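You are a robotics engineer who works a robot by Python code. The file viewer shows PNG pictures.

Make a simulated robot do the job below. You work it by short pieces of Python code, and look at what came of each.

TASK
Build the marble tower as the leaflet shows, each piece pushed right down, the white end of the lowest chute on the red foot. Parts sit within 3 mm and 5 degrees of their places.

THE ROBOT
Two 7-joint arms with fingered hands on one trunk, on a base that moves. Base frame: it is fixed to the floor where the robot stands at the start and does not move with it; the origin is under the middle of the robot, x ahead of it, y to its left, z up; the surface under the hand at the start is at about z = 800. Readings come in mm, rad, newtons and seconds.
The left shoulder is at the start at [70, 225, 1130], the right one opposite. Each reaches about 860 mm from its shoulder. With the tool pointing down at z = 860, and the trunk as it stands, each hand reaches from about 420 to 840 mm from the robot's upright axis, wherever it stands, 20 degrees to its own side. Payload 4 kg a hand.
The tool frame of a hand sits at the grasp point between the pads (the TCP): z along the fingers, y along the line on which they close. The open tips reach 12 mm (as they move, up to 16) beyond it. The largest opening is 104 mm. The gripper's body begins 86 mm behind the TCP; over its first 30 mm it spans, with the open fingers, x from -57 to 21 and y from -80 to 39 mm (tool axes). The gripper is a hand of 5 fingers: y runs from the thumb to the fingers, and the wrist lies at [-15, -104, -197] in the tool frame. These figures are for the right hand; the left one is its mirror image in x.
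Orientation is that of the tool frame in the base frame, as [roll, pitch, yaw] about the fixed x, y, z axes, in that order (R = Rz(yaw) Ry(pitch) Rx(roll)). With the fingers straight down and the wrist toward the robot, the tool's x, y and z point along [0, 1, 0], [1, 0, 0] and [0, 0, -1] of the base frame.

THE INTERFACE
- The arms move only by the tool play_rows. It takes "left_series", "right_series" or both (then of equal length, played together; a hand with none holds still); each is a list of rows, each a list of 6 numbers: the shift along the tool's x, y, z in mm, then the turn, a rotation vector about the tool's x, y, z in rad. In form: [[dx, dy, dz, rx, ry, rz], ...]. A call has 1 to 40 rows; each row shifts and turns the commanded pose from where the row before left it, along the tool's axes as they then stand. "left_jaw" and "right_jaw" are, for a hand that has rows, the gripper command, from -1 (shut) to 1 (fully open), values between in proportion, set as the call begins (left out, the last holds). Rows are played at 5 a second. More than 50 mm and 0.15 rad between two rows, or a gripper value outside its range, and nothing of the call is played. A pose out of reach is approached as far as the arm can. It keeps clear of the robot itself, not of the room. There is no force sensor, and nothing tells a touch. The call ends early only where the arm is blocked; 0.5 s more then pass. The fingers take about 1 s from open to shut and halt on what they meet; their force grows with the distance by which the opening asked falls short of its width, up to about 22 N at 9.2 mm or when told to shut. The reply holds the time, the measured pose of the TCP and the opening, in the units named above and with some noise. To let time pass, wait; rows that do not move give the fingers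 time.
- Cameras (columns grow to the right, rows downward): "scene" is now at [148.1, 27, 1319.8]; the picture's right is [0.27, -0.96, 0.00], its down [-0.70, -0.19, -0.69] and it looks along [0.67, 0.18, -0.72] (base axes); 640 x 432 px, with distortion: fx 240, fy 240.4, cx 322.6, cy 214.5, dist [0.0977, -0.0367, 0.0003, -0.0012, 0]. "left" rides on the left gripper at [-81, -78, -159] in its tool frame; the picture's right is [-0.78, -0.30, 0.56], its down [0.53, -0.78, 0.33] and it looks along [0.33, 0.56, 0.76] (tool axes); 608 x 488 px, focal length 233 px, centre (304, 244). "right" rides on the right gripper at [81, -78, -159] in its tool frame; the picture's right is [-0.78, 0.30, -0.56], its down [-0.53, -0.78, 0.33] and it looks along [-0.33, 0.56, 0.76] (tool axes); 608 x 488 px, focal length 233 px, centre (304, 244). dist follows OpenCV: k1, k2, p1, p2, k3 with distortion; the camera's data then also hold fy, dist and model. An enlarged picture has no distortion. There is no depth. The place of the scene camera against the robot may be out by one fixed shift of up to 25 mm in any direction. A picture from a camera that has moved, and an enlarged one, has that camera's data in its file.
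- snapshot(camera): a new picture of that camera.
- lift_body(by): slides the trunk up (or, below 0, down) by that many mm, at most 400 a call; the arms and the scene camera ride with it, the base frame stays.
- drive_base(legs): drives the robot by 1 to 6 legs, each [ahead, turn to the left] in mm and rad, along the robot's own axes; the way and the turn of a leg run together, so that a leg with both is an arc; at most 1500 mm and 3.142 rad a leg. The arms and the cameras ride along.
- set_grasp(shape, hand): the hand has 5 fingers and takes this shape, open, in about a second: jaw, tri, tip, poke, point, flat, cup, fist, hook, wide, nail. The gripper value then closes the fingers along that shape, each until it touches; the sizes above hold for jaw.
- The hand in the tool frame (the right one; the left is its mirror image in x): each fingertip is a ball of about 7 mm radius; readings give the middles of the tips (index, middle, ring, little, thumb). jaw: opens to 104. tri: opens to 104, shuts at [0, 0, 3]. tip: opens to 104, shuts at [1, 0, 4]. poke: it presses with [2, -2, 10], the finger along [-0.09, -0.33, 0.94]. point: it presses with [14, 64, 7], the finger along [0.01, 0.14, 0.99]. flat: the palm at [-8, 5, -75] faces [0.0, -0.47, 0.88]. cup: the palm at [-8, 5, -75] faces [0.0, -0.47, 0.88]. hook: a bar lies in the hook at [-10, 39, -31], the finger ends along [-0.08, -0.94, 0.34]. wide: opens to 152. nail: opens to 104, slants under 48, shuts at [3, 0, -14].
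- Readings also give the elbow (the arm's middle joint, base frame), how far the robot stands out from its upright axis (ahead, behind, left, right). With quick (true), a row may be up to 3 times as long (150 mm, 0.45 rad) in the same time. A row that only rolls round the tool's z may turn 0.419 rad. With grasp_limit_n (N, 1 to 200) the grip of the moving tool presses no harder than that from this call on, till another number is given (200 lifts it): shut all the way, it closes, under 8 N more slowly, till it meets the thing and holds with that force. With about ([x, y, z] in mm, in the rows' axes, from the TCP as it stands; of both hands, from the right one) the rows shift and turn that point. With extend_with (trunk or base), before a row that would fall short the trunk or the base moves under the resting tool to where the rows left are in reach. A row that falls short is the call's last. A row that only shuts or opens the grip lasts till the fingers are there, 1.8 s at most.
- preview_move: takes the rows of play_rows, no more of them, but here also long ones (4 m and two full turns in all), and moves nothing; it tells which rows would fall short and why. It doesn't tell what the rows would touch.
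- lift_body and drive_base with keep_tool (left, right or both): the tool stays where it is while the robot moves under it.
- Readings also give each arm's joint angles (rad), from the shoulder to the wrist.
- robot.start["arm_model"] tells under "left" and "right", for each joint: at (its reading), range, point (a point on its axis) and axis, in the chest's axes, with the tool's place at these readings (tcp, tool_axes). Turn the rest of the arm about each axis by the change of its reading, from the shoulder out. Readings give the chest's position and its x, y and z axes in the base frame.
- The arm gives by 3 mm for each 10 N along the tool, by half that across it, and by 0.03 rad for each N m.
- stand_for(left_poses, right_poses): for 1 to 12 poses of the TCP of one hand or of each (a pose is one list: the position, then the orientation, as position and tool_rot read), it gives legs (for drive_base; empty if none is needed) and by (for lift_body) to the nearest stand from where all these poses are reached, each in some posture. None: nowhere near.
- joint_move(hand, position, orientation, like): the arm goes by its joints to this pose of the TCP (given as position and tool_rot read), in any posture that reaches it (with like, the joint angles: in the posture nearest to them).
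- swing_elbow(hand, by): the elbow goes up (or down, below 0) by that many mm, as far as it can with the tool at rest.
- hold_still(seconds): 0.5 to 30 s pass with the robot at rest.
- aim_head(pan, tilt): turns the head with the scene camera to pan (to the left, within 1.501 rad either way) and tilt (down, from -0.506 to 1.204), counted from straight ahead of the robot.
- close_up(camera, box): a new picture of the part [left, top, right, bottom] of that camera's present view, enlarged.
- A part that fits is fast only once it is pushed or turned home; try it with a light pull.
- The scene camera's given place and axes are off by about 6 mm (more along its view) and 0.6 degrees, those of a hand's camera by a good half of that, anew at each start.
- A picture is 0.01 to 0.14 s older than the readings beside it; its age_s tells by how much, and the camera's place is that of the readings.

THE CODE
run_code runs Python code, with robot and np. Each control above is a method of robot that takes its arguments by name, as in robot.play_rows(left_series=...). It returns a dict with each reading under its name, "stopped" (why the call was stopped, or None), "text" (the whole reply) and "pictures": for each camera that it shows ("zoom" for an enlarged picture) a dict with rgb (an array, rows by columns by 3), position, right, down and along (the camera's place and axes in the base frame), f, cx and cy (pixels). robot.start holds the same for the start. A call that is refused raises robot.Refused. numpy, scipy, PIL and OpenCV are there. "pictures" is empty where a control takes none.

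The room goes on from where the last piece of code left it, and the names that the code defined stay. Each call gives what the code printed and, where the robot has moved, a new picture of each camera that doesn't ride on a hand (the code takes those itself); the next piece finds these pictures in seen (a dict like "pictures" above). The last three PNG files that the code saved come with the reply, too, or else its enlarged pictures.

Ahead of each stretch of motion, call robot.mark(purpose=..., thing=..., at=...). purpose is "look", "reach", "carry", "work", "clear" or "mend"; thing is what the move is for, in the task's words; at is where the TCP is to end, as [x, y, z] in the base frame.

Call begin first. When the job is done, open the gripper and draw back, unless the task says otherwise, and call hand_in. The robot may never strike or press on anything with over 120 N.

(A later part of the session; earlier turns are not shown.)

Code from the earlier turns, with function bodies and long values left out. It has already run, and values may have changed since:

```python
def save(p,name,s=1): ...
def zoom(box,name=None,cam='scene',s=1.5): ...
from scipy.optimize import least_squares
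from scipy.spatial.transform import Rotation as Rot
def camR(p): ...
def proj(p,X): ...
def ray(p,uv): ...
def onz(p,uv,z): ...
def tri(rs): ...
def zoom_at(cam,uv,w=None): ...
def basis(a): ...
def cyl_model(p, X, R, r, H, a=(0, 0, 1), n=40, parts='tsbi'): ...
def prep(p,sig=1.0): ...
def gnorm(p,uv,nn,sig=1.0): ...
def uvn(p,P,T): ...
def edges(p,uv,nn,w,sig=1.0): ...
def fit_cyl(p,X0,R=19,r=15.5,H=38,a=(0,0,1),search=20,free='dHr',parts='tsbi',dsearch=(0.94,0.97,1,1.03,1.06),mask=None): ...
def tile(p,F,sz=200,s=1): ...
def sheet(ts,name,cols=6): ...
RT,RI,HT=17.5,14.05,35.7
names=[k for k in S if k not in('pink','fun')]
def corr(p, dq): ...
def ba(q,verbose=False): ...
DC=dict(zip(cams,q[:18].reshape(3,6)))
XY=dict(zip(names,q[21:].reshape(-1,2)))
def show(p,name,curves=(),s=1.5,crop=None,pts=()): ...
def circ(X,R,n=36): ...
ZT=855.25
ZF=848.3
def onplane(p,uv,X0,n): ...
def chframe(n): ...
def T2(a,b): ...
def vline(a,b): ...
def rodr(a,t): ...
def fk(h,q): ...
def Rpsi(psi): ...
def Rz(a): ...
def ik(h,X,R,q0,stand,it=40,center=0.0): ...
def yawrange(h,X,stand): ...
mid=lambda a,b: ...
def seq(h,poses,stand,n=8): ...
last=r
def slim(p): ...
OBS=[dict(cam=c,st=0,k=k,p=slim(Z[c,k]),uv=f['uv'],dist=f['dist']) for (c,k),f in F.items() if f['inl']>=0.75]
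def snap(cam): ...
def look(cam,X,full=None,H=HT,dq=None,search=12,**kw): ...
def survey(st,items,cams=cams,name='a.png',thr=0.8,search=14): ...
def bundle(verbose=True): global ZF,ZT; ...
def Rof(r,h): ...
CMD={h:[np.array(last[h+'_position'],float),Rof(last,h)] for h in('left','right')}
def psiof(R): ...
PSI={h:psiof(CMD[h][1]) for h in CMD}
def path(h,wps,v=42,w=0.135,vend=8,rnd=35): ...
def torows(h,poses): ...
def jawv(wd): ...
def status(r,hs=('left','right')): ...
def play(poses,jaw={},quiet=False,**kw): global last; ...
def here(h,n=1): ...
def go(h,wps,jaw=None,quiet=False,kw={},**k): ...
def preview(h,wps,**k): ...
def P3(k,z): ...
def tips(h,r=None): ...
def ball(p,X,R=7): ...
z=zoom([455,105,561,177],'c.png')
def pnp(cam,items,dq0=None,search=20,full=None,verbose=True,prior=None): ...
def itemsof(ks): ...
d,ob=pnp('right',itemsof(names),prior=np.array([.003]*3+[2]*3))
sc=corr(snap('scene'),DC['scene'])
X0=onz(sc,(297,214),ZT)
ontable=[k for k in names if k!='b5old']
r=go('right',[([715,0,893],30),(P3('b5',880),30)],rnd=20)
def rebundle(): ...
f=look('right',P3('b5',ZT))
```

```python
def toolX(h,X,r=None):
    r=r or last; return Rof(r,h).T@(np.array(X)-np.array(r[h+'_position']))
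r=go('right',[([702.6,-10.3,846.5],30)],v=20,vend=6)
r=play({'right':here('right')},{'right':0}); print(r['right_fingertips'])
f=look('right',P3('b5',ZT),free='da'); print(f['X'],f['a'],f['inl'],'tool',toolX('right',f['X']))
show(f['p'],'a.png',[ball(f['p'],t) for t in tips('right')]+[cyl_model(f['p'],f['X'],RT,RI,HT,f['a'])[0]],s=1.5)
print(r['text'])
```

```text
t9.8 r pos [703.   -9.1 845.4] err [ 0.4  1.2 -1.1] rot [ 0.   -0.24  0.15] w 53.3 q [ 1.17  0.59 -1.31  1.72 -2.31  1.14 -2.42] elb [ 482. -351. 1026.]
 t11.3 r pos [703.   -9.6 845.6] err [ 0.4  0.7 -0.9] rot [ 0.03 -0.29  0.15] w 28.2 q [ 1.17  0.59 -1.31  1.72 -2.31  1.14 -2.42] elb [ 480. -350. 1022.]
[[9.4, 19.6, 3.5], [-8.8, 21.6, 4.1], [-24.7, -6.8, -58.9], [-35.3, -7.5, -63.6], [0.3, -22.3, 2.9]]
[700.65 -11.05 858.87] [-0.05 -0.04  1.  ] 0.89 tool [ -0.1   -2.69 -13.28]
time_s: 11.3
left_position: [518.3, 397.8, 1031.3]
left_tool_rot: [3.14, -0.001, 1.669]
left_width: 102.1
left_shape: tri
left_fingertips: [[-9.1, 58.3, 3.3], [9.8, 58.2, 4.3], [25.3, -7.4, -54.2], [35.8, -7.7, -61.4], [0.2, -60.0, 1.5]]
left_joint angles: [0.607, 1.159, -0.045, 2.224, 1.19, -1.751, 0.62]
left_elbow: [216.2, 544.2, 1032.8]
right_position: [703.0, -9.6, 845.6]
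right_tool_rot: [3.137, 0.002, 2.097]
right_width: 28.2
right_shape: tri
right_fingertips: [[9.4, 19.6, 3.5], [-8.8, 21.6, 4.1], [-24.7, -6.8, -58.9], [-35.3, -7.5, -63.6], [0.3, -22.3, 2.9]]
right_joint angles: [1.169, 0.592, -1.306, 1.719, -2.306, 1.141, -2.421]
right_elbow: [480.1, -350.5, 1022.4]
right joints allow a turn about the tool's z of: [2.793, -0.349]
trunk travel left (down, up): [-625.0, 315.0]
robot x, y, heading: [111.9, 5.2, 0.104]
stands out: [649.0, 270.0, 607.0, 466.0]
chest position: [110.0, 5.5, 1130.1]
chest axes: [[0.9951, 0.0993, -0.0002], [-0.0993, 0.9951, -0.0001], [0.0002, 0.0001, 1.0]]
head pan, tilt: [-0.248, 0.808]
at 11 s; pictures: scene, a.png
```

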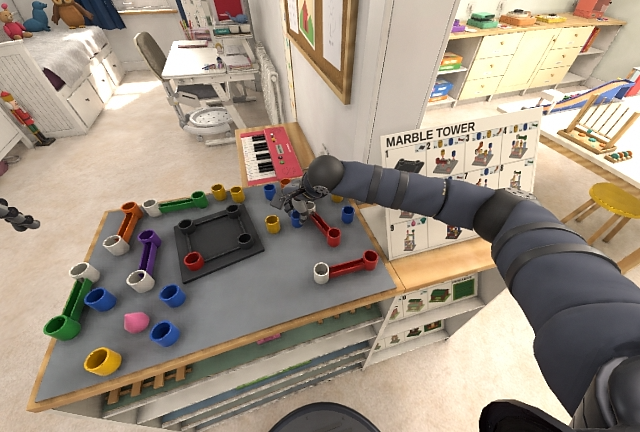

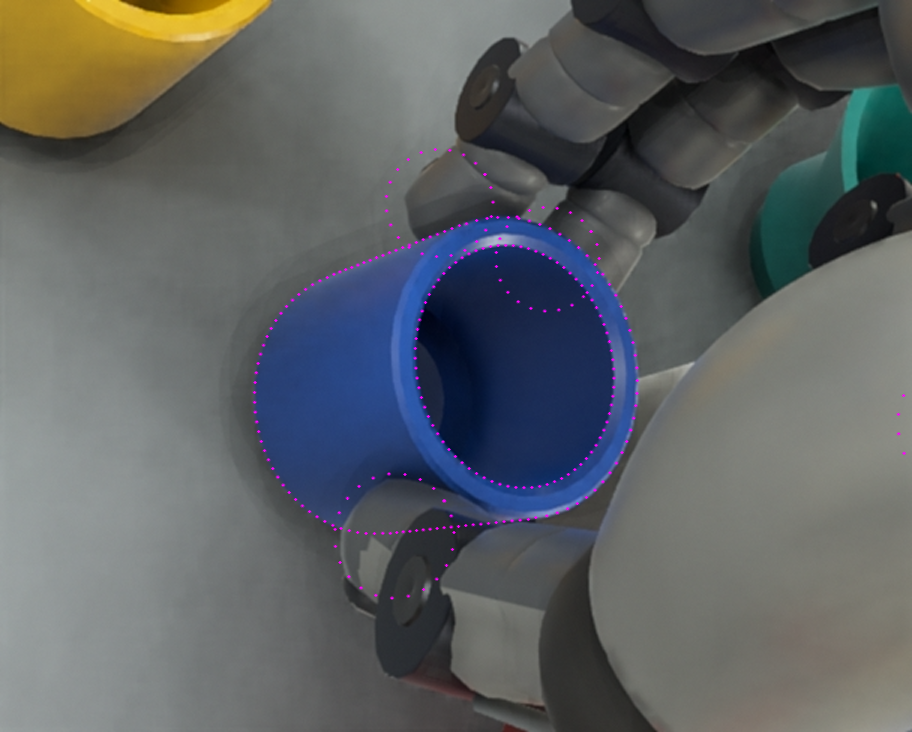

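```python
HELD={}
def sethold(h,X,a,e=None):
    Xc,Rc=CMD[h]; HELD[h]=dict(X=Rc.T@(np.array(X)-Xc),a=Rc.T@np.array(a),e=None if e is None else Rc.T@np.array(e))
def heldworld(h):
    Xc,Rc=CMD[h]; H=HELD[h]; return Xc+Rc@H['X'],Rc@H['a'],None if H['e'] is None else Rc@H['e']
def wp(h,X,psi,edir=None):
    """waypoint that puts the held piece's reference point at X, upright; psi = tool heading (refined by edir for chutes)"""
    H=HELD[h]
    for _ in range(3):
        R=Rpsi(psi); a=R@H['a']; c=np.cross(a,[0,0,1.]); t=c/(np.linalg.norm(c)+1e-12)*np.arcsin(np.linalg.norm(c)); R=Rot.from_rotvec(t).as_matrix()@R
        if edir is None: break
        e=R@H['e']; psi+=(edir-np.degrees(np.arctan2(e[1],e[0]))+180)%360-180
    return (np.array(X,float)-R@H['X'],psi,t)
sethold('right',f['X'],f['a'])
robot.mark(purpose='carry',thing='blue tube',at=[*map(float,XY['D']),874])
X,psi,t=wp('right',P3('D',ZF+36+8+9),30)
r=go('right',[(CMD['right'][0]+[0,0,72],30),(X+[0,0,22],psi,t),(X,psi,t)],rnd=25)
d,ob=pnp('right',itemsof([k for k in ontable if k not in('b5','D')]),prior=np.array([.002]*3+[1]*3))
Xh,ah,_=heldworld('right'); f=look('right',Xh,dq=d,a=ah,free='da'); print('held',f['X'],f['a']*57.3,f['inl'],'pred',Xh)
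g=look('right',P3('D',ZF),H=25.5,dq=d,free='',search=6); print('D',g['X'],g['inl'],XY['D'])
ds,ob=pnp('scene',itemsof([k for k in ontable if k not in('b5','D')]),search=8,verbose=False); DC['scene']=ds; print(ds)
fs=look('scene',Xh,a=ah,free='da'); print('held scene',fs['X'],fs['a']*57.3,fs['inl'])
sheet([tile(f['p'],f,400),tile(g['p'],g,400),tile(fs['p'],fs,400)],'a.png',3)
```

```text
t13.3 r pos [647.8 125.7 886.2] err [-0.55  0.27 -2.55] rot [ 0.13 -0.12  0.02] w 24.6 q [ 1.29  0.23 -1.35  1.63 -2.31  1.38 -2.21] elb [ 520. -236. 1044.]
right 5 [-0.03 -0.12  0.27] [-1.71 -0.2  -0.69] {'Pw': 0.0, 'G2c': 0.1, 'y2': 0.1, 'A': 0.1, 'B': 0.1}
held [645.88 125.56 897.45] [ 0.82 -0.08 57.29] 0.895 pred [647.02 125.14 901.22]
D [646.96 125.15 848.18] 0.51 [647.02 125.14]
[ -0.01   0.     0.01  10.43   2.33 -15.8 ]
held scene [645.03 125.26 898.22] [ 0.62  0.19 57.3 ] 0.605
at 13 s; pictures: scene, a.png
```

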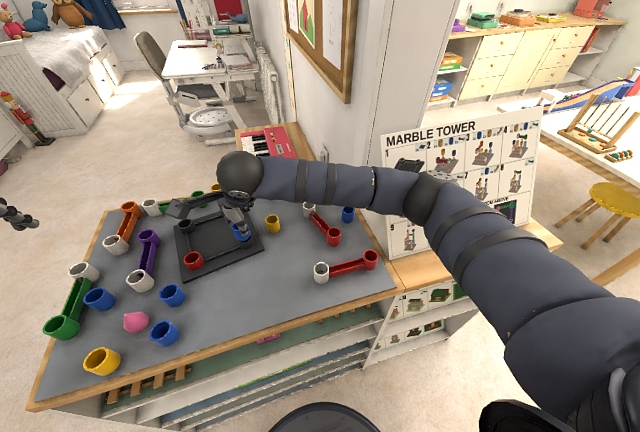

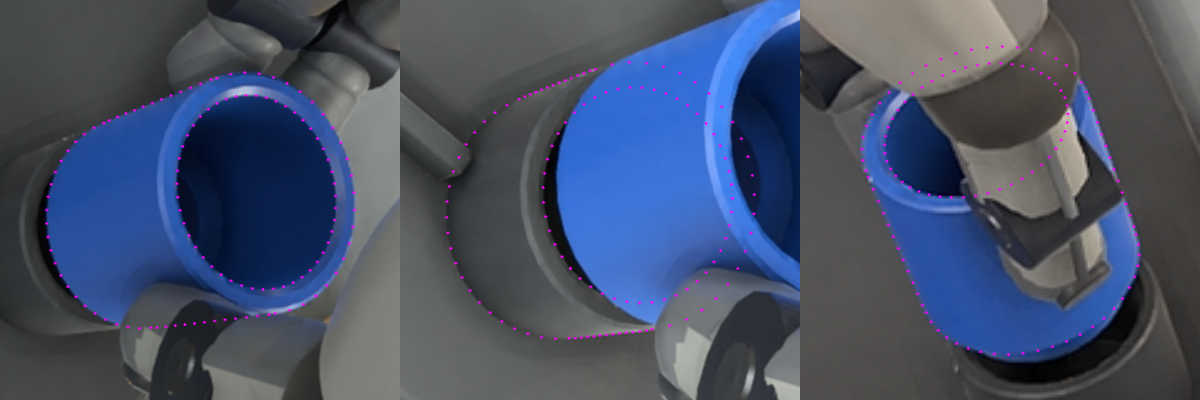

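```python
print(last['right_fingertips'])
def fit_multi(views,X0,a0,e0=None,H=HT,parts='tsbi',ws=(6,4,3,2.5),prior=(3,0.05),R=RT,r=RI):
    """views: list of (picture,[offsets along e]); pose of a tube (top centre) or a chute (middle of its two tops)"""
    X0=np.array(X0,float); a0=np.array(a0,float); e0=np.zeros(3) if e0 is None else np.array(e0,float)
    def un(q):
        Rq=Rot.from_rotvec(q[3:]*0.01).as_matrix(); return X0+q[:3],Rq@a0,Rq@e0
    q=np.zeros(6)
    for w in ws:
        X,a,e=un(q); E=[]
        for p,offs in views:
            for o in offs:
                P,T,K=cyl_model(p,X+o*e,R,r,H,a,40,parts); uv,nn=uvn(p,P,T); ed,ok,g=edges(p,uv,nn,w); E.append((p,o,ed,nn,ok))
        def fr(q):
            X,a,e=un(q); return [((proj(p,cyl_model(p,X+o*e,R,r,H,a,40,parts)[0])-ed)*nn).sum(1)[ok] for p,o,ed,nn,ok in E]
        s=least_squares(lambda q:np.r_[np.concatenate(fr(q)),q[:3]/prior[0],q[3:]*0.01/prior[1]],q,loss='cauchy',f_scale=0.6); q=s.x
    X,a,e=un(q); inl=[round(float((abs(rr)<1).sum()/len(x[4])),2) for rr,x in zip(fr(q),E)]
    ts=[tile(p,dict(X=X+o*e,R=R,r=r,H=H,a=a,parts=parts),300) for p,o,_,_,_ in E]
    return dict(X=X,a=a,e=e,inl=inl,tiles=ts)
m=fit_multi([(f['p'],[0]),(fs['p'],[0])],f['X'],f['a']); print(m['X'],m['a']*57.3,m['inl'],'bottom',m['X']-44*m['a']); sheet(m['tiles'],'a.png',2)
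print('tool',toolX('right',m['X']),Rof(last,'right').T@m['a']*57.3)
```

```text
[[9.4, 19.6, 3.5], [-7.8, 20.1, 4.3], [-25.5, -5.3, -65.7], [-37.0, -4.8, -71.0], [0.3, -22.3, 2.9]]
[645.94 125.54 897.33] [ 0.82 -0.02 57.29] [0.9, 0.61] bottom [645.31 125.55 853.34]
tool [  0.72  -2.34 -11.02] [ -0.77  -2.65 -57.23]
at 13 s; pictures: a.png
```

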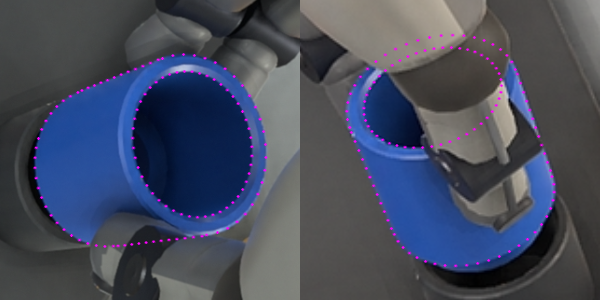

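```python
sethold('right',m['X'],m['a'])
robot.mark(purpose='work',thing='blue tube',at=[*map(float,XY['D']),872])
zs=ZF+36
def line(h,pts,psi,edir=None):
    out=[]
    for X in pts:
        Xt,ps,t=wp(h,X,psi,edir); out.append((Xt,Rot.from_rotvec(t).as_matrix()@Rpsi(ps),ps))
    return out
r=play({'right':line('right',[P3('D',zs+dz) for dz in (11,9.5,7,4,1,-2,-4)],30)})
def measure(h,Xg,ag,items,eg=None,offs=[0],cams_=None,name='a.png',search=8,H=HT,parts='tsbi'):
    views=[]
    for c in cams_ or (h,'scene'):
        full=snap(c)
        d,ob=pnp(c,items,full=full,search=8,verbose=False,prior=np.array([.0015]*3+[1.0]*3))
        CUR[c]=d
        if c=='scene' and len(ob)>3: DC[c]=d
        for o in offs:
            X=np.array(Xg)+(0 if eg is None else o*np.array(eg)); f=look(c,X,full,dq=d,a=ag,search=search,free='',H=H,parts=parts)
            if f is not None and f['inl']>0.35: views.append((f['p'],[o],f['X']-X,f['inl'],c,len(ob)))
    sh=max(views,key=lambda v:v[3])[2]
    m=fit_multi([v[:2] for v in views],np.array(Xg)+sh,ag,eg,H=H,parts=parts); sheet(m['tiles'],name,len(m['tiles']))
    print(' meas',m['X'],'tilt',m['a'][:2]*57.3,'' if eg is None else 'dir %.2f'%np.degrees(np.arctan2(m['e'][1],m['e'][0])),[(v[4][0],v[1][0],v[5],i) for v,i in zip(views,m['inl'])])
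    return m
CUR={}
ontable.remove('b5'); refs=lambda ex=(): itemsof([k for k in ontable if k not in ex])
m=measure('right',P3('D',zs+1),[0,0,1],refs(['D']),search=20); print('seat',zs,'tool',toolX('right',m['X']))
```

```text
t14.9 r pos [649.2 125.2 873.6] err [-0.35  0.17  1.93] rot [ 0.21  0.02 -0.04] w 24.8 q [ 1.27  0.23 -1.38  1.63 -2.34  1.36 -2.2 ] elb [ 518. -234. 1036.]
 meas [646.28 125.16 884.18] tilt [ 0.12 -0.07]  [('r', 0, 3, 0.85), ('s', 0, 17, 0.68)]
seat 884.2154541567194 tool [  1.3   -3.05 -10.46]
at 15 s; pictures: scene, a.png
```

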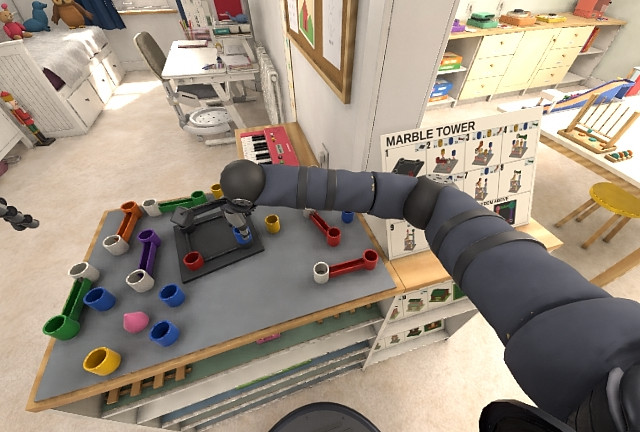

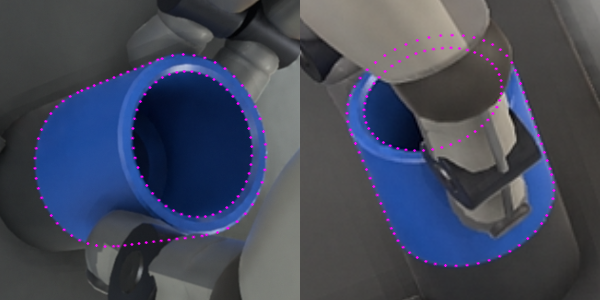

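```python
def rel(h,dzs):
    X,R=CMD[h]; return [(X+[0,0,dz],R,PSI[h]) for dz in dzs]
def joint_zoom(X,name='b.png',cam='scene'):
    p=corr(snap(cam),CUR.get(cam,DC[cam])); z=corr(zoom_at(cam,proj(p,X)[0]),CUR.get(cam,DC[cam])); u=proj(z,X)[0].astype(int)
    show(z,name,s=3,crop=(max(u[0]-120,0),max(u[1]-120,0),u[0]+120,u[1]+120))
r=play({'right':rel('right',[-2.5,-2.5])})
m=measure('right',m['X'],[0,0,1],refs(['D'])); print('tool',toolX('right',m['X'])); joint_zoom(P3('D',ZF),'b.png')
r=play({'right':rel('right',[4,6.5])})
r=play({'right':rel('right',[0,0,1.5,3,4.5])},{'right':0},grasp_limit_n=2.5)
m2=measure('right',m['X'],[0,0,1],refs(['D']),name='c.png'); print('tool',toolX('right',m2['X']))
```

```text
t15.4 r pos [649.1 125.3 873.3] err [-0.45  0.27  4.13] rot [ 0.31 -0.26 -0.04] w 24.8 q [ 1.27  0.23 -1.38  1.63 -2.34  1.36 -2.2 ] elb [ 518. -234. 1036.]
 meas [646.2  125.16 884.27] tilt [ 0.06 -0.03]  [('r', 0, 3, 0.86), ('s', 0, 17, 0.68)]
tool [  1.2   -3.05 -10.87]
 t16.1 r pos [649.1 125.3 874. ] err [-0.45  0.27 -1.67] rot [0.03 0.11 0.07] w 24.8 q [ 1.28  0.23 -1.38  1.63 -2.33  1.36 -2.2 ] elb [ 518. -237. 1040.]
 t17.6 r pos [650.1 124.5 879. ] err [ 0.55 -0.53 -1.17] rot [0.03 0.11 0.07] w 27.3 q [ 1.29  0.23 -1.37  1.63 -2.33  1.37 -2.2 ] elb [ 520. -236. 1040.]
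 meas [644.64 123.62 890.46] tilt [-0.97 -1.37]  [('s', 0, 17, 0.69)]
tool [  1.83  -5.74 -11.21]
at 18 s; pictures: scene, a.png, b.png, c.png
```

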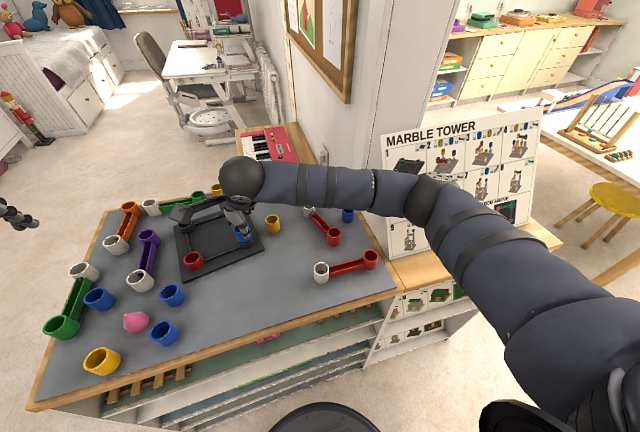

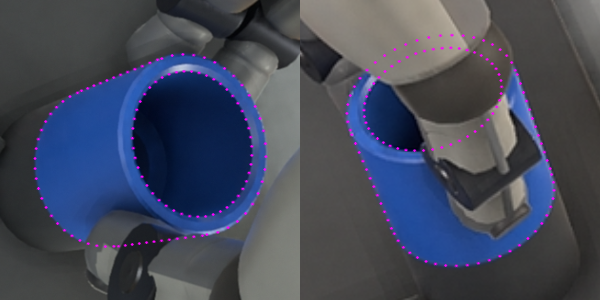

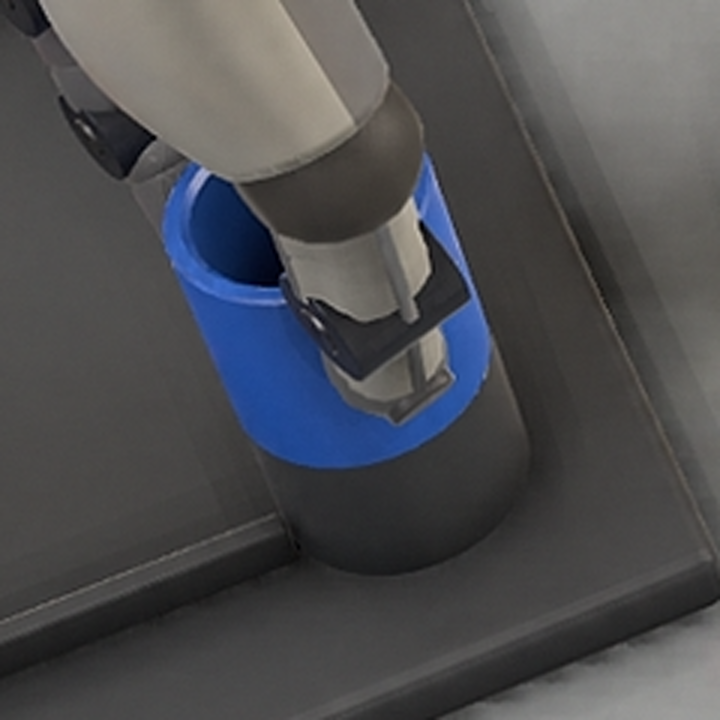

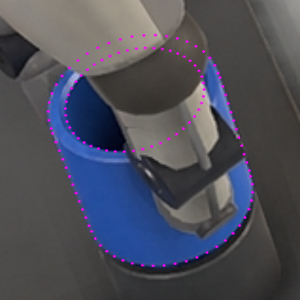

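```python
print(last['right_fingertips'])
robot.mark(purpose='mend',thing='blue tube',at=[*map(float,XY['D']),884])
r=play({'right':rel('right',[0,0,3,6,7])},{'right':0},grasp_limit_n=200); print(r['right_fingertips'])
m=measure('right',P3('D',zs+12),[0,0,1],refs(['D']),search=24); print('tool',toolX('right',m['X']),Rof(last,'right').T@m['a']*57.3)
for k in 'ABCD':
    for c in('scene','right'):
        g=look(c,P3(k,ZF),H=25.5,dq=CUR[c],free='',search=6)
        if g: print(k,c,onz(g['p'],g['uv'],ZF)[:2]-XY[k],g['inl'])
```

```text
[[9.4, 19.6, 3.5], [-9.2, 20.2, 4.0], [-25.7, -5.9, -63.0], [-37.0, -7.0, -66.5], [0.1, -23.9, 3.3]]
 t18.9 r pos [650.4 124.3 885.8] err [ 0.85 -0.73 -1.37] rot [0.03 0.11 0.07] w 24.8 q [ 1.3   0.23 -1.36  1.64 -2.31  1.38 -2.2 ] elb [ 521. -234. 1048.]
[[10.0, 20.3, 4.6], [-9.2, 18.1, 3.9], [-25.0, -5.1, -64.8], [-36.8, -4.7, -70.0], [1.5, -21.6, 3.3]]
 meas [646.33 125.78 897.89] tilt [0.87 0.5 ]  [('r', 0, 4, 0.86), ('s', 0, 17, 0.6)]
tool [  3.16  -3.39 -11.97] [ -0.74  -1.9  -57.26]
A scene [-0.05  0.07] 0.98
A right [-0.03  0.02] 0.815
B scene [-0.17 -0.09] 0.85
B right [-0.03  0.03] 0.89
C scene [ 1.39 -0.87] 0.25
C right [-0.04  0.05] 0.56
D scene [-0.4  -0.15] 0.56
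D right [-0.07 -0.01] 0.55
at 19 s; pictures: scene, a.png
```

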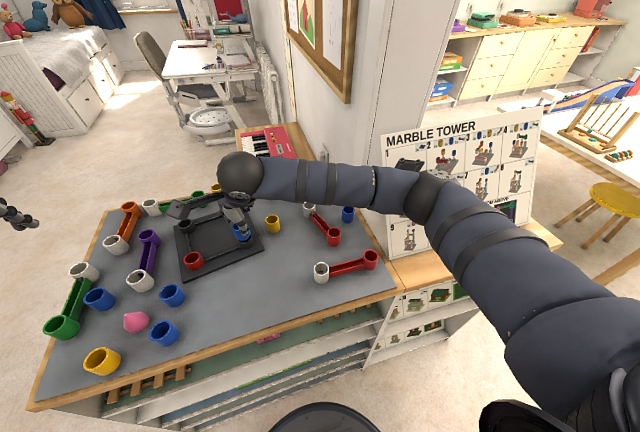

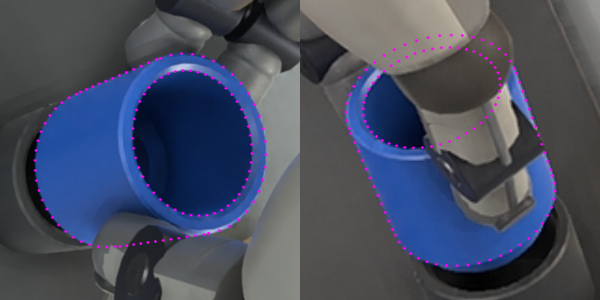

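```python
sethold('right',m['X'],m['a'])
robot.mark(purpose='work',thing='blue tube',at=[*map(float,XY['D']),872])
for dzs in ([11,9,6,3.5,2],[0.5,-1],[-4,-7,-10,-10]):
    r=play({'right':line('right',[P3('D',zs+dz) for dz in dzs],30)})
    m=measure('right',P3('D',zs+max(dzs[-1],0)),[0,0,1],refs(['D']),search=12); print('cmd',dzs[-1],'is %.2f'%(m['X'][2]-zs),'tool',toolX('right',m['X']))
```

```text
t20.3 r pos [650.4 124.2 873.4] err [-0.01 -0.3  -2.14] rot [-0.04  0.1   0.08] w 25.0 q [ 1.28  0.24 -1.38  1.64 -2.35  1.35 -2.19] elb [ 516. -237. 1038.]
 meas [647.42 124.89 884.37] tilt [ 0.23 -0.26]  [('r', 0, 3, 0.88), ('s', 0, 16, 0.6)]
cmd 2 is 0.15 tool [  1.94  -2.6  -10.92]
 t20.8 r pos [650.4 124.1 873.1] err [-0.01 -0.4   0.56] rot [-0.04 -0.23  0.02] w 25.0 q [ 1.28  0.24 -1.38  1.65 -2.35  1.35 -2.19] elb [ 517. -237. 1039.]
 meas [647.27 124.95 884.29] tilt [ 0.14 -0.15]  [('r', 0, 3, 0.9), ('s', 0, 17, 0.59)]
cmd -1 is 0.08 tool [  2.11  -2.61 -11.16]
 t21.7 r pos [649.3 125.2 872.5] err [-1.11  0.7   8.96] rot [ 0.38 -0.38 -0.03] w 25.8 q [ 1.26  0.24 -1.37  1.64 -2.37  1.35 -2.19] elb [ 516. -239. 1035.]
 meas [647.35 125.1  884.12] tilt [ 0.13 -0.11]  [('r', 0, 3, 0.88), ('s', 0, 16, 0.6)]
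cmd -10 is -0.09 tool [  0.75  -2.   -11.59]
at 22 s; pictures: scene, a.png
```

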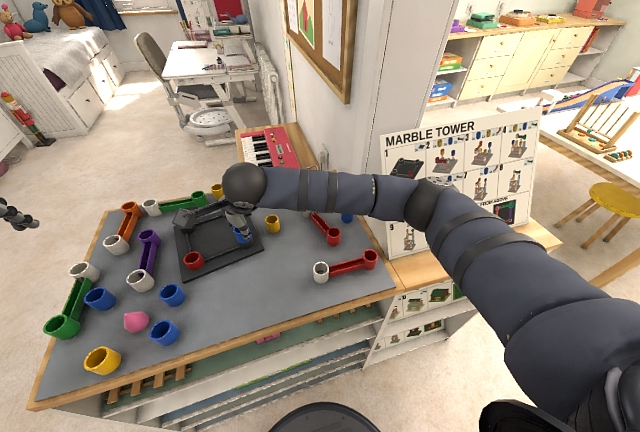

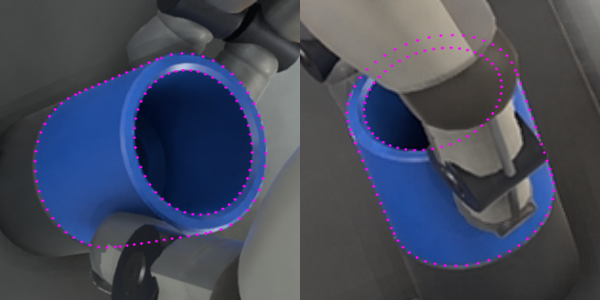

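```python
def incam(h,m): 
    p=corr(snap(h),CUR[h]); return (m['X']-p['position'])@camR(p)
r=play({'right':line('right',[P3('D',zs+dz) for dz in (-5,-1,0.5)],30)})
r=play({'right':here('right',4)},{'right':0},grasp_limit_n=1.5); print(r['right_fingertips'])
m=measure('right',P3('D',zs),[0,0,1],refs(['D']),search=12); print('is %.2f'%(m['X'][2]-zs),'tool',toolX('right',m['X']))
r=play({'right':rel('right',[1.5,3,4.5])}); print(r['right_fingertips'])
m=measure('right',P3('D',zs+1.5),[0,0,1],refs(['D']),search=24,name='b.png'); print('is %.2f'%(m['X'][2]-zs),'tool',toolX('right',m['X']))
```

```text
t22.5 r pos [650.4 124.5 872.4] err [-0.01  0.   -1.64] rot [-0.03 -0.02 -0.04] w 25.6 q [ 1.27  0.24 -1.37  1.65 -2.36  1.36 -2.19] elb [ 520. -237. 1034.]
 t23.7 r pos [650.6 124.4 872.5] err [ 0.19 -0.1  -1.54] rot [-0.03 -0.02 -0.04] w 28.6 q [ 1.27  0.24 -1.37  1.64 -2.36  1.36 -2.2 ] elb [ 520. -237. 1034.]
[[8.6, 20.0, 4.4], [-8.7, 19.7, 3.9], [-24.3, -5.8, -62.0], [-35.9, -7.0, -67.0], [1.1, -24.0, 2.4]]
 meas [646.84 124.48 884.36] tilt [ 0.19 -0.16]  [('r', 0, 3, 0.89), ('s', 0, 17, 0.59)]
is 0.15 tool [  1.77  -3.6  -11.78]
 t24.5 r pos [650.7 124.3 876.6] err [ 0.29 -0.2  -1.94] rot [-0.03 -0.02 -0.04] w 26.4 q [ 1.27  0.24 -1.37  1.65 -2.35  1.36 -2.2 ] elb [ 520. -242. 1040.]
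[[8.6, 20.0, 4.4], [-8.7, 19.7, 3.9], [-24.4, -7.1, -59.3], [-36.8, -7.0, -64.9], [1.1, -24.0, 2.4]]
 meas [646.77 123.28 887.5 ] tilt [ 0.68 -2.37]  [('r', 0, 5, 0.9)]
is 3.28 tool [  0.91  -4.26 -10.79]
at 25 s; pictures: scene, a.png, b.png
```

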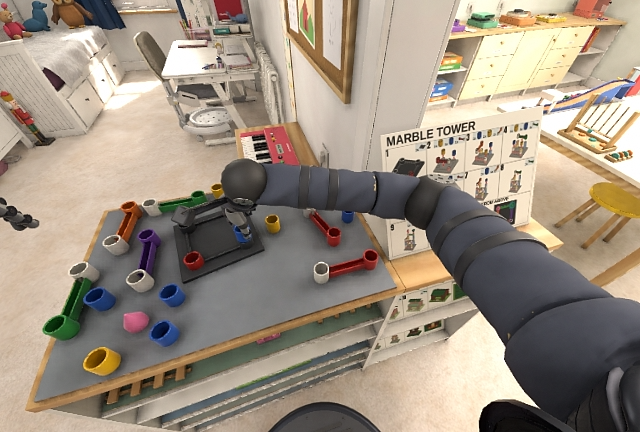

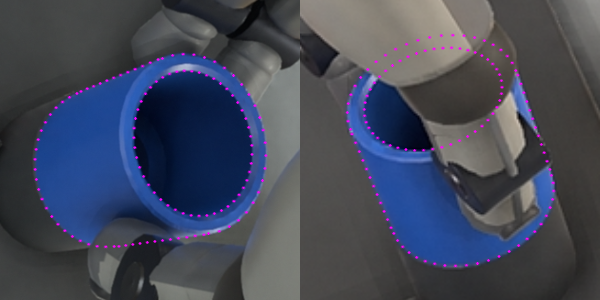

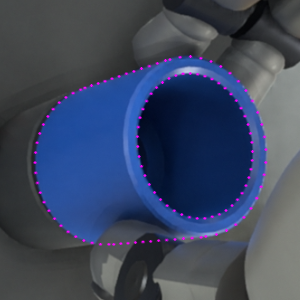

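```python
robot.mark(purpose='mend',thing='blue tube',at=[*map(float,XY['D']),877])
r=play({'right':here('right',3)},{'right':46},grasp_limit_n=200); print(r['right_fingertips'])
m=measure('right',P3('D',zs+1.5),[0,0,1],refs(['D']),search=24,name='b.png'); print('is %.2f'%(m['X'][2]-zs),m['X'][:2]-XY['D']); joint_zoom(P3('D',ZF),'c.png')
```

```text
t26.1 r pos [650.7 124.2 876.6] err [ 0.29 -0.3  -1.94] rot [-0.03 -0.02 -0.04] w 45.8 q [ 1.27  0.24 -1.37  1.65 -2.35  1.36 -2.2 ] elb [ 520. -242. 1040.]
[[8.3, 30.9, 4.3], [-8.8, 30.0, 4.0], [-24.9, -7.3, -55.0], [-36.8, -8.8, -61.4], [0.2, -31.2, 3.0]]
 meas [646.43 124.71 884.39] tilt [ 0.22 -0.11]  [('r', 0, 3, 0.98), ('s', 0, 17, 0.64)]
is 0.18 [-0.6  -0.44]
at 26 s; pictures: scene, b.png, c.png
```

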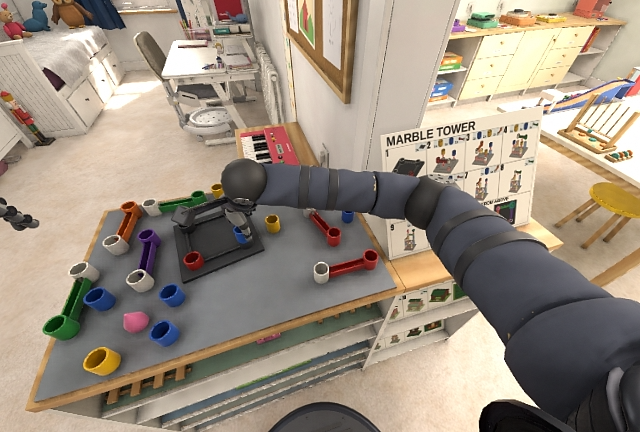

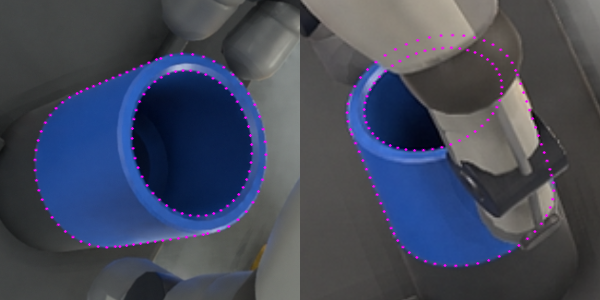

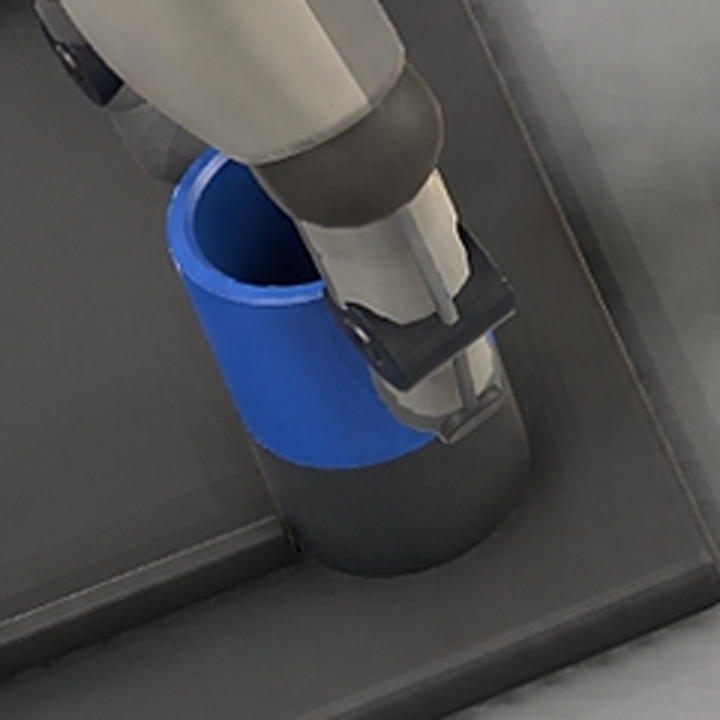

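```python
def campos(h): return corr(snap(h),CUR[h])['position']
X,R=CMD['right']; Xg=X+[-1.6,-0.6,-3.5]
r=play({'right':[(Xg,R,PSI['right'])]*2},{'right':0},quiet=True)
r=play({'right':rel('right',[0,0,4,9,12,13,13])})
m=measure('right',P3('D',zs+13),[0,0,1],refs(['D']),search=24); sethold('right',m['X'],m['a']); print('piece-cam',m['X']-campos('right'))
for dzs in ([10,7,4.5,3],[0,-5,-10,-14,-16,-16]):
    r=play({'right':line('right',[P3('D',zs+dz) for dz in dzs],30)})
    m=measure('right',P3('D',zs+max(dzs[-1],0)),[0,0,1],refs(['D']),search=14); print('cmd',dzs[-1],'is %.2f'%(m['X'][2]-zs),m['X'][:2]-XY['D'],'piece-cam',m['X']-campos('right'),'cam-cmd',campos('right')-CMD['right'][0])
```

```text
t28.6 r pos [649.4 123.7 887.1] err [ 0.59 -0.2  -0.94] rot [-0.03 -0.02 -0.04] w 24.7 q [ 1.29  0.24 -1.36  1.66 -2.34  1.38 -2.19] elb [ 520. -241. 1044.]
 meas [643.89 124.98 898.92] tilt [-2.74 -1.16]  [('r', 0, 6, 0.9), ('s', 0, 15, 0.58)]
piece-cam [ 101.8   -35.84 -147.21]
 t29.7 r pos [652.3 122.8 875. ] err [ 0.89 -1.03 -1.14] rot [-0.11 -0.05  0.02] w 25.1 q [ 1.28  0.22 -1.36  1.6  -2.3   1.37 -2.23] elb [ 522. -236. 1042.]
 meas [647.45 124.47 886.66] tilt [ 0.78 -1.33]  [('r', 0, 3, 0.89), ('s', 0, 15, 0.63)]
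cmd 3 is 2.45 [ 0.43 -0.67] piece-cam [  94.56  -39.22 -151.16] cam-cmd [-98.52  39.86 161.68]
 t31.1 r pos [651.9 124.2 868.4] err [ 0.49  0.37 11.26] rot [ 0.55 -0.85  0.02] w 24.3 q [ 1.27  0.22 -1.37  1.59 -2.32  1.34 -2.22] elb [ 516. -235. 1037.]
 meas [647.   125.29 884.17] tilt [ 0.2  -0.18]  [('r', 0, 3, 0.89), ('s', 0, 16, 0.59)]
cmd -16 is -0.05 [-0.02  0.15] piece-cam [  95.4   -37.49 -146.35] cam-cmd [-99.8   38.95 173.38]
at 31 s; pictures: scene, a.png
```

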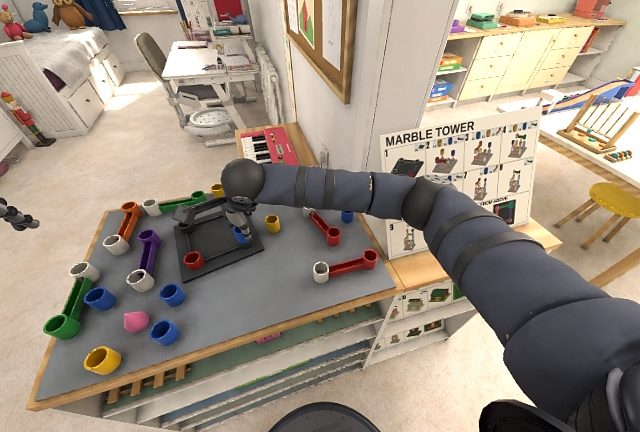

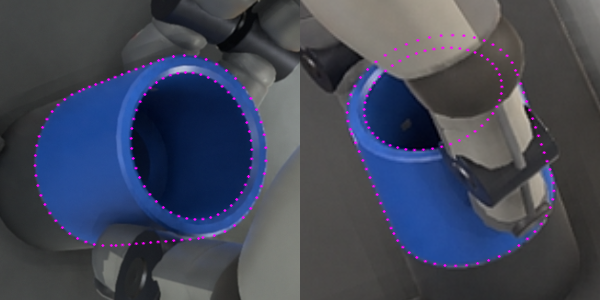

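```python
for dzs in ([4,8,10.2],[1.2],[1.0],[1.0]):
    r=play({'right':rel('right',dzs)},quiet=True)
    m=measure('right',P3('D',zs+0.5),[0,0,1],refs(['D']),search=10); print('is %.2f'%(m['X'][2]-zs),m['X'][:2]-XY['D'],'piece-cam',m['X']-campos('right'),'cam-cmd',campos('right')-CMD['right'][0],'err',np.array(r['right_position'])-CMD['right'][0],r['right_width'])
    if m['X'][2]-zs>0.8: break
```

```text
meas [647.09 125.38 884.42] tilt [0.83 0.35]  [('r', 0, 3, 0.87), ('s', 0, 16, 0.52)]
is 0.20 [0.06 0.24] piece-cam [  94.94  -37.78 -147.26] cam-cmd [-99.26  39.33 164.34] err [ 0.29 -0.73  2.66] 23.3
 meas [647.05 125.39 884.53] tilt [1.12 0.7 ]  [('r', 0, 3, 0.89), ('s', 0, 16, 0.56)]
is 0.32 [0.03 0.25] piece-cam [  94.94  -37.82 -147.56] cam-cmd [-99.29  39.37 163.55] err [-0.11 -0.93  1.76] 22.9
 meas [647.2  125.36 884.51] tilt [1.23 0.71]  [('r', 0, 3, 0.87), ('s', 0, 15, 0.56)]
is 0.29 [0.18 0.21] piece-cam [  94.78  -37.8  -147.84] cam-cmd [-98.99  39.32 162.81] err [-0.01 -1.03  0.96] 22.9
 meas [647.47 125.26 884.57] tilt [1.49 0.63]  [('r', 0, 3, 0.86), ('s', 0, 16, 0.54)]
is 0.35 [0.44 0.12] piece-cam [  94.78  -38.01 -148.07] cam-cmd [-98.73  39.44 162.1 ] err [ 1.19  0.67 -1.24] 23.2
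at 33 s; pictures: scene, a.png
```

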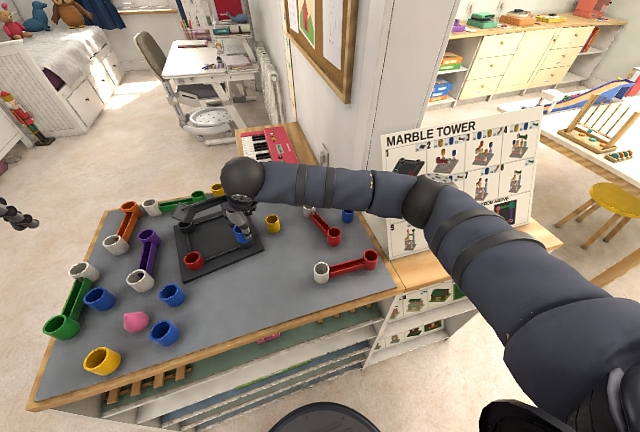

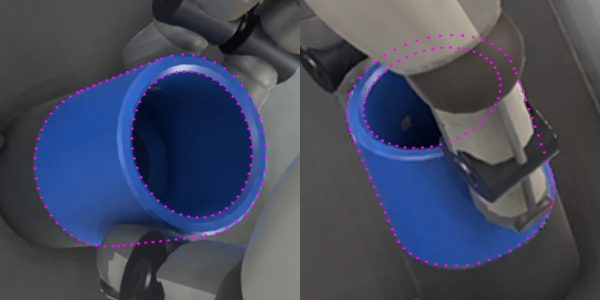

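```python
for dzs in ([1.0],[0.8]):
    r=play({'right':rel('right',dzs)},quiet=True)
    m=measure('right',P3('D',zs+0.5),[0,0,1],refs(['D']),search=10); print('is %.2f'%(m['X'][2]-zs),m['X'][:2]-XY['D'],'piece-cam',m['X']-campos('right'),'cam-cmd',campos('right')-CMD['right'][0],'err',np.array(r['right_position'])-CMD['right'][0],r['right_width'])
    if m['X'][2]-zs>0.9: break
joint_zoom(P3('D',ZF),'c.png')
```

```text
meas [648.14 124.89 885.26] tilt [2.41 0.22]  [('r', 0, 3, 0.89), ('s', 0, 16, 0.46)]
is 1.04 [ 1.12 -0.25] piece-cam [  94.96  -38.56 -148.21] cam-cmd [-98.22  39.63 161.93] err [ 1.49  0.17 -1.84] 23.1
at 34 s; pictures: scene, a.png, c.png
```

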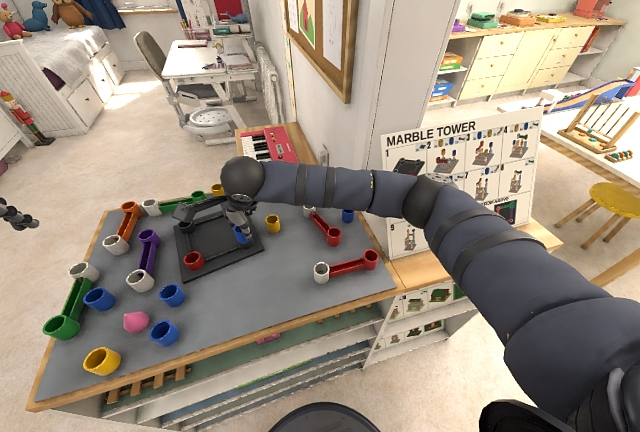

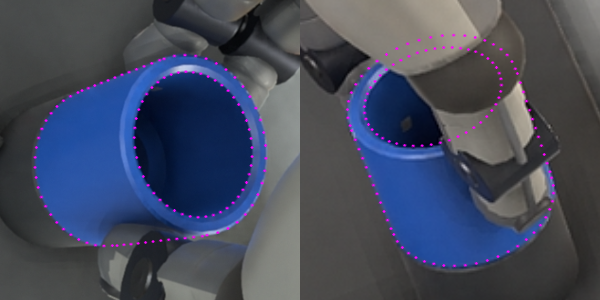

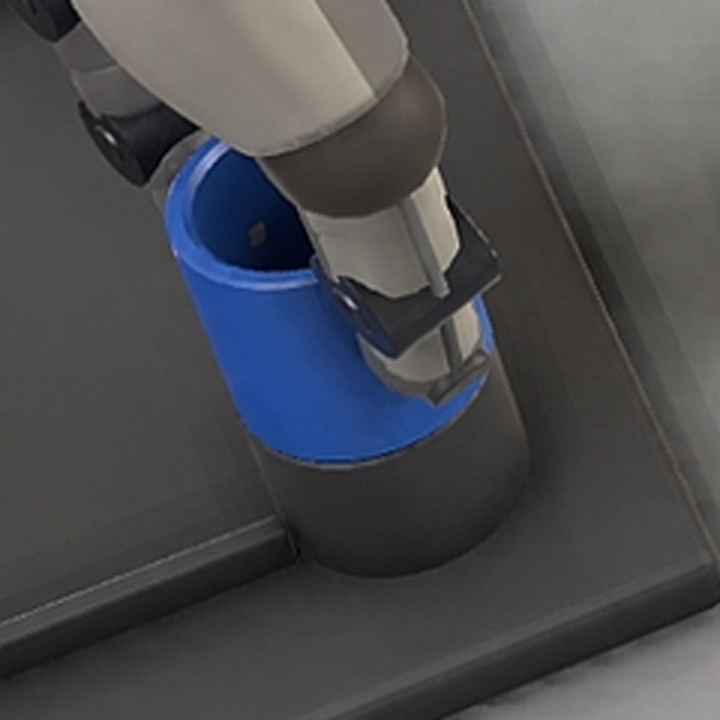

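```python
robot.mark(purpose='work',thing='blue tube',at=[*map(float,XY['D']),869])
r=play({'right':rel('right',[-2,-4])},quiet=True)
robot.mark(purpose='clear',thing='blue tube',at=[470,-380,990])
r=play({'right':here('right',2)},{'right':50},quiet=True)
m=measure('right',P3('D',zs),[0,0,1],refs(['D']),search=10); print('is %.2f'%(m['X'][2]-zs),m['X'][:2]-XY['D'])
ontable.remove('D'); TOP={'A':ZF,'B':ZF,'C':ZF,'D':ZF+36}; TXY={k:XY[k].copy() for k in 'ABCD'}; TXY['D']=m['X'][:2]
PARK=(np.array([470,-380,990.]),0)
print(preview('right',[(CMD['right'][0]+[0,0,70],28),([560,-80,980],15),PARK]))
print(preview('left',[(P3('y3',945),-15),(P3('y3',845),-15)]))
```

```text
meas [646.49 124.87 884.58] tilt [ 0.21 -0.09]  [('r', 0, 3, 0.95), ('s', 0, 16, 0.42)]
is 0.36 [-0.53 -0.27]
right hand would fall short: row 11, 12, 13, 14 (row 11: joint 4 at its end (1 is at the shoulder); short by 30.0 mm and 0.017 rad; another posture of the arm reaches the last pose; with extend_with the robot looks for a place from which the rows are in reach)
right fingertips at the last pose, as now bent (base frame): [[503.0, -373.0, 985.0], [502.0, -390.0, 985.0], [463.0, -406.0, 1045.0], [462.0, -418.0, 1052.0], [436.0, -381.0, 986.0]]
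every row is in reach
left fingertips at the last pose, as now bent (base frame): [[886.0, 136.0, 841.0], [892.0, 153.0, 840.0], [832.0, 186.0, 899.0], [834.0, 197.0, 905.0], [774.0, 175.0, 842.0]]
at 37 s; pictures: scene, a.png
```

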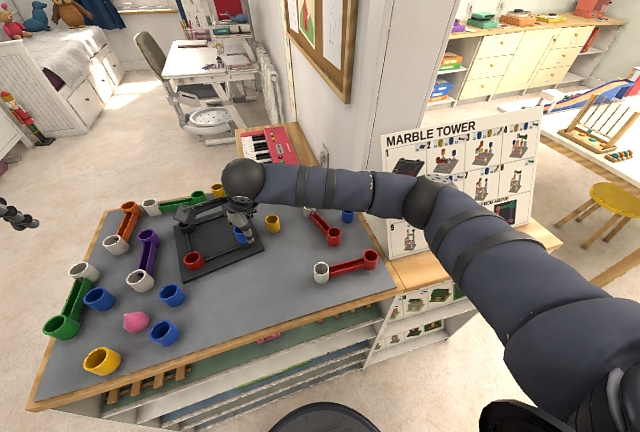

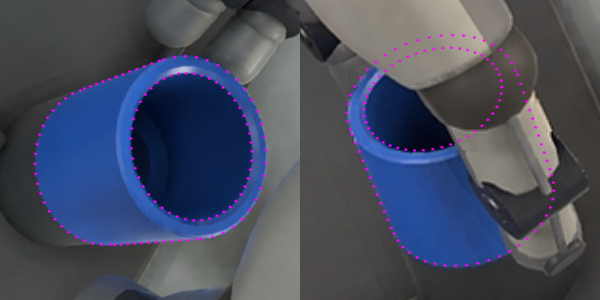

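```python
PARK=(np.array([545,-350,1000.]),0)
wr=[(CMD['right'][0]+[0,0,75],28),([585,-80,985],15),PARK]
print(preview('right',wr))
robot.mark(purpose='reach',thing='yellow tube',at=[*map(float,XY['y3']),845])
pr=path('right',wr); pl=here('left',4)+path('left',[(P3('y3',950),-15),(P3('y3',882),-15)])
r=play({'right':pr,'left':pl},{'left':50})
print(survey(4,ontable,cams=['left'],thr=0.8,search=20)); rebundle()
f=look('left',P3('y3',ZT)); print(f['X'],f['inl'],XY['y3'],last['left_fingertips'])
show(f['p'],'b.png',[ball(f['p'],t) for t in tips('left')]+[circ(P3('y3',ZT),17.5)],s=1.5)
```

```text
every row is in reach
right fingertips at the last pose, as now bent (base frame): [[578.0, -343.0, 995.0], [577.0, -360.0, 995.0], [538.0, -376.0, 1055.0], [537.0, -388.0, 1062.0], [511.0, -351.0, 996.0]]
 t40.6 r pos [ 545.4 -350.5  999.2] err [ 0.4 -0.5 -0.8] rot [ 0.29 -0.03  0.13] w 51.5 q [ 1.19  1.79 -0.98  2.32 -1.77  1.17 -2.42] elb [ 187. -538. 1156.]
 t40.6 l pos [833.  161.5 882.1] err [0.91 1.12 0.1 ] rot [-0.21  0.09  0.11] w 50.1 q [ 1.15  0.19 -0.79  1.    0.72 -1.21  0.18] elb [ 454.  317. 1009.]
6
rms 0.346677897467581 ZT 855.03 ZF 848.11 scale 1.0020 map shift [0.29 0.19]
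scene [-0.3  -0.03  0.25] [  4.13   3.26 -16.33]
left [ 0.04 -0.07 -0.12] [ 0.18 -0.76  0.8 ]
right [ 0.04 -0.11  0.22] [-0.6  -1.31 -0.32]
('left', 0) [ 0.01 -0.01 -0.09] [ 0.15 -0.07  0.73]
('left', 1) [-0.01 -0.01  0.08] [-0.04  0.22 -0.01]
('left', 4) [ 0.01  0.01 -0.01] [-0.09 -0.2  -0.52]
('right', 0) [-0.01  0.01  0.  ] [0.05 0.17 0.43]
('right', 1) [ 0.02  0.02 -0.02] [-0.2  -0.24 -0.09]
('right', 2) [ 0.01 -0.09  0.01] [-0.18  0.08 -0.91]
('right', 3) [-0.02  0.01  0.02] [ 0.3  -0.11  0.24]
[832.34 160.72 855.07] 0.995 [832.42 160.71] [[-8.7, 31.9, 4.5], [9.1, 31.8, 3.4], [25.3, -7.4, -54.2], [36.3, -7.8, -62.1], [-0.1, -33.9, 3.0]]
at 41 s; pictures: scene, a.png, b.png
```

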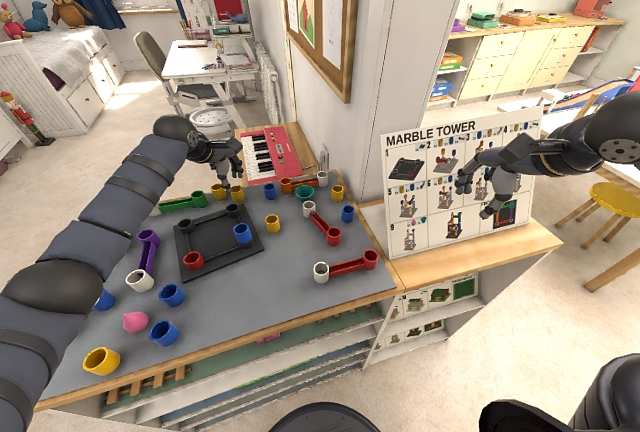

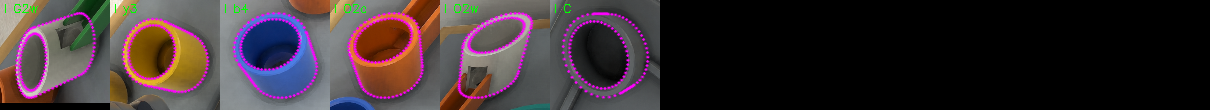

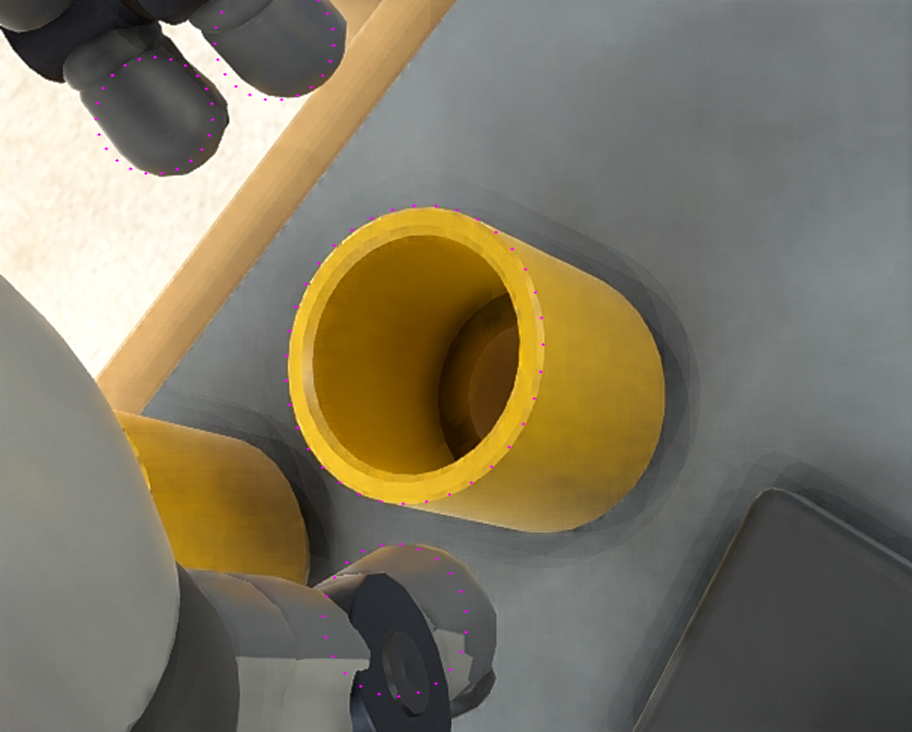

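```python
TXY={k:XY[k].copy() for k in 'ABCD'}; TXY['D']=XY['D']+[-0.3,-0.3]; TOP={'A':ZF,'B':ZF,'C':ZF,'D':ZF+36}
for h in('left','right'):
    p=snap(h); print(h,toolX(h,p['position']),np.degrees(Rot.from_matrix(Rof(last,h).T@camR(p)).as_rotvec()))
def towerrefs(ex=()):
    return [(k,np.r_[TXY[k],TOP[k]],25.5 if TOP[k]<ZF+1 else HT) for k in 'ABCD' if k not in ex]
for k in 'ABC':
    if k in ontable: ontable.remove(k)
def refs(ex=()): return itemsof([k for k in ontable if k not in ex])+towerrefs(ex)
def grasp_tube(h,k,X=None,yoff=-1.5,zoff=-11,force=6):
    """from the hover: measure the tube against the hand, go down, shut"""
    f=look(h,P3(k,ZT) if X is None else X,search=20)
    if f is None or f['inl']<0.7: raise RuntimeError('tube not where expected %s'%(f and f['inl']))
    t=toolX(h,f['X']); d=t-[0,yoff,zoff]; Xg=CMD[h][0]+Rof(last,h)@d
    print(' tube at',f['X'],'map',XY[k],'move',Xg-CMD[h][0])
    if np.hypot(*d[:2])>5: raise RuntimeError('far off')
    go(h,[(Xg+[0,0,20],PSI[h]),(Xg,PSI[h])],v=20,vend=6,rnd=8,quiet=True)
    play({h:here(h)},{h:0},grasp_limit_n=force)
    Xc,Rc=CMD[h]; f=look(h,np.array(last[h+'_position'])+Rof(last,h)@[0,yoff,zoff],free='da',search=20)
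    HELD[h]=dict(X=toolX(h,f['X']),a=Rof(last,h).T@f['a'],e=None); print(' in hand',HELD[h]['X'],HELD[h]['a'][:2]*57.3,f['inl'],last[h+'_fingertips'])
    sheet([tile(f['p'],f,400)],'g.png',1)
    if k in ontable: ontable.remove(k)
    return f
f=grasp_tube('left','y3')
```

```text
left [ -83.67  -79.32 -158.42] [ -38.66  -38.48 -143.57]
right [  83.46  -78.22 -158.13] [-38.88  38.48 143.54]
 tube at [832.34 160.72 855.07] map [832.42 160.71] move [  0.77  -1.2  -38.03]
 t43.1 l pos [832.2 158.5 844.6] err [-0.66 -0.68  0.63] rot [-0.21  0.09  0.11] w 28.4 q [ 1.1   0.18 -0.8   0.96  0.7  -1.14  0.16] elb [449. 309. 993.]
 in hand [ 1.27 -3.12 -9.76] [-1.29 -2.6 ] 0.85 [[-9.7, 19.9, 4.2], [8.7, 21.0, 4.0], [24.9, -7.0, -55.8], [36.3, -7.8, -62.1], [-0.4, -25.2, 2.9]]
at 43 s; pictures: scene, g.png
```

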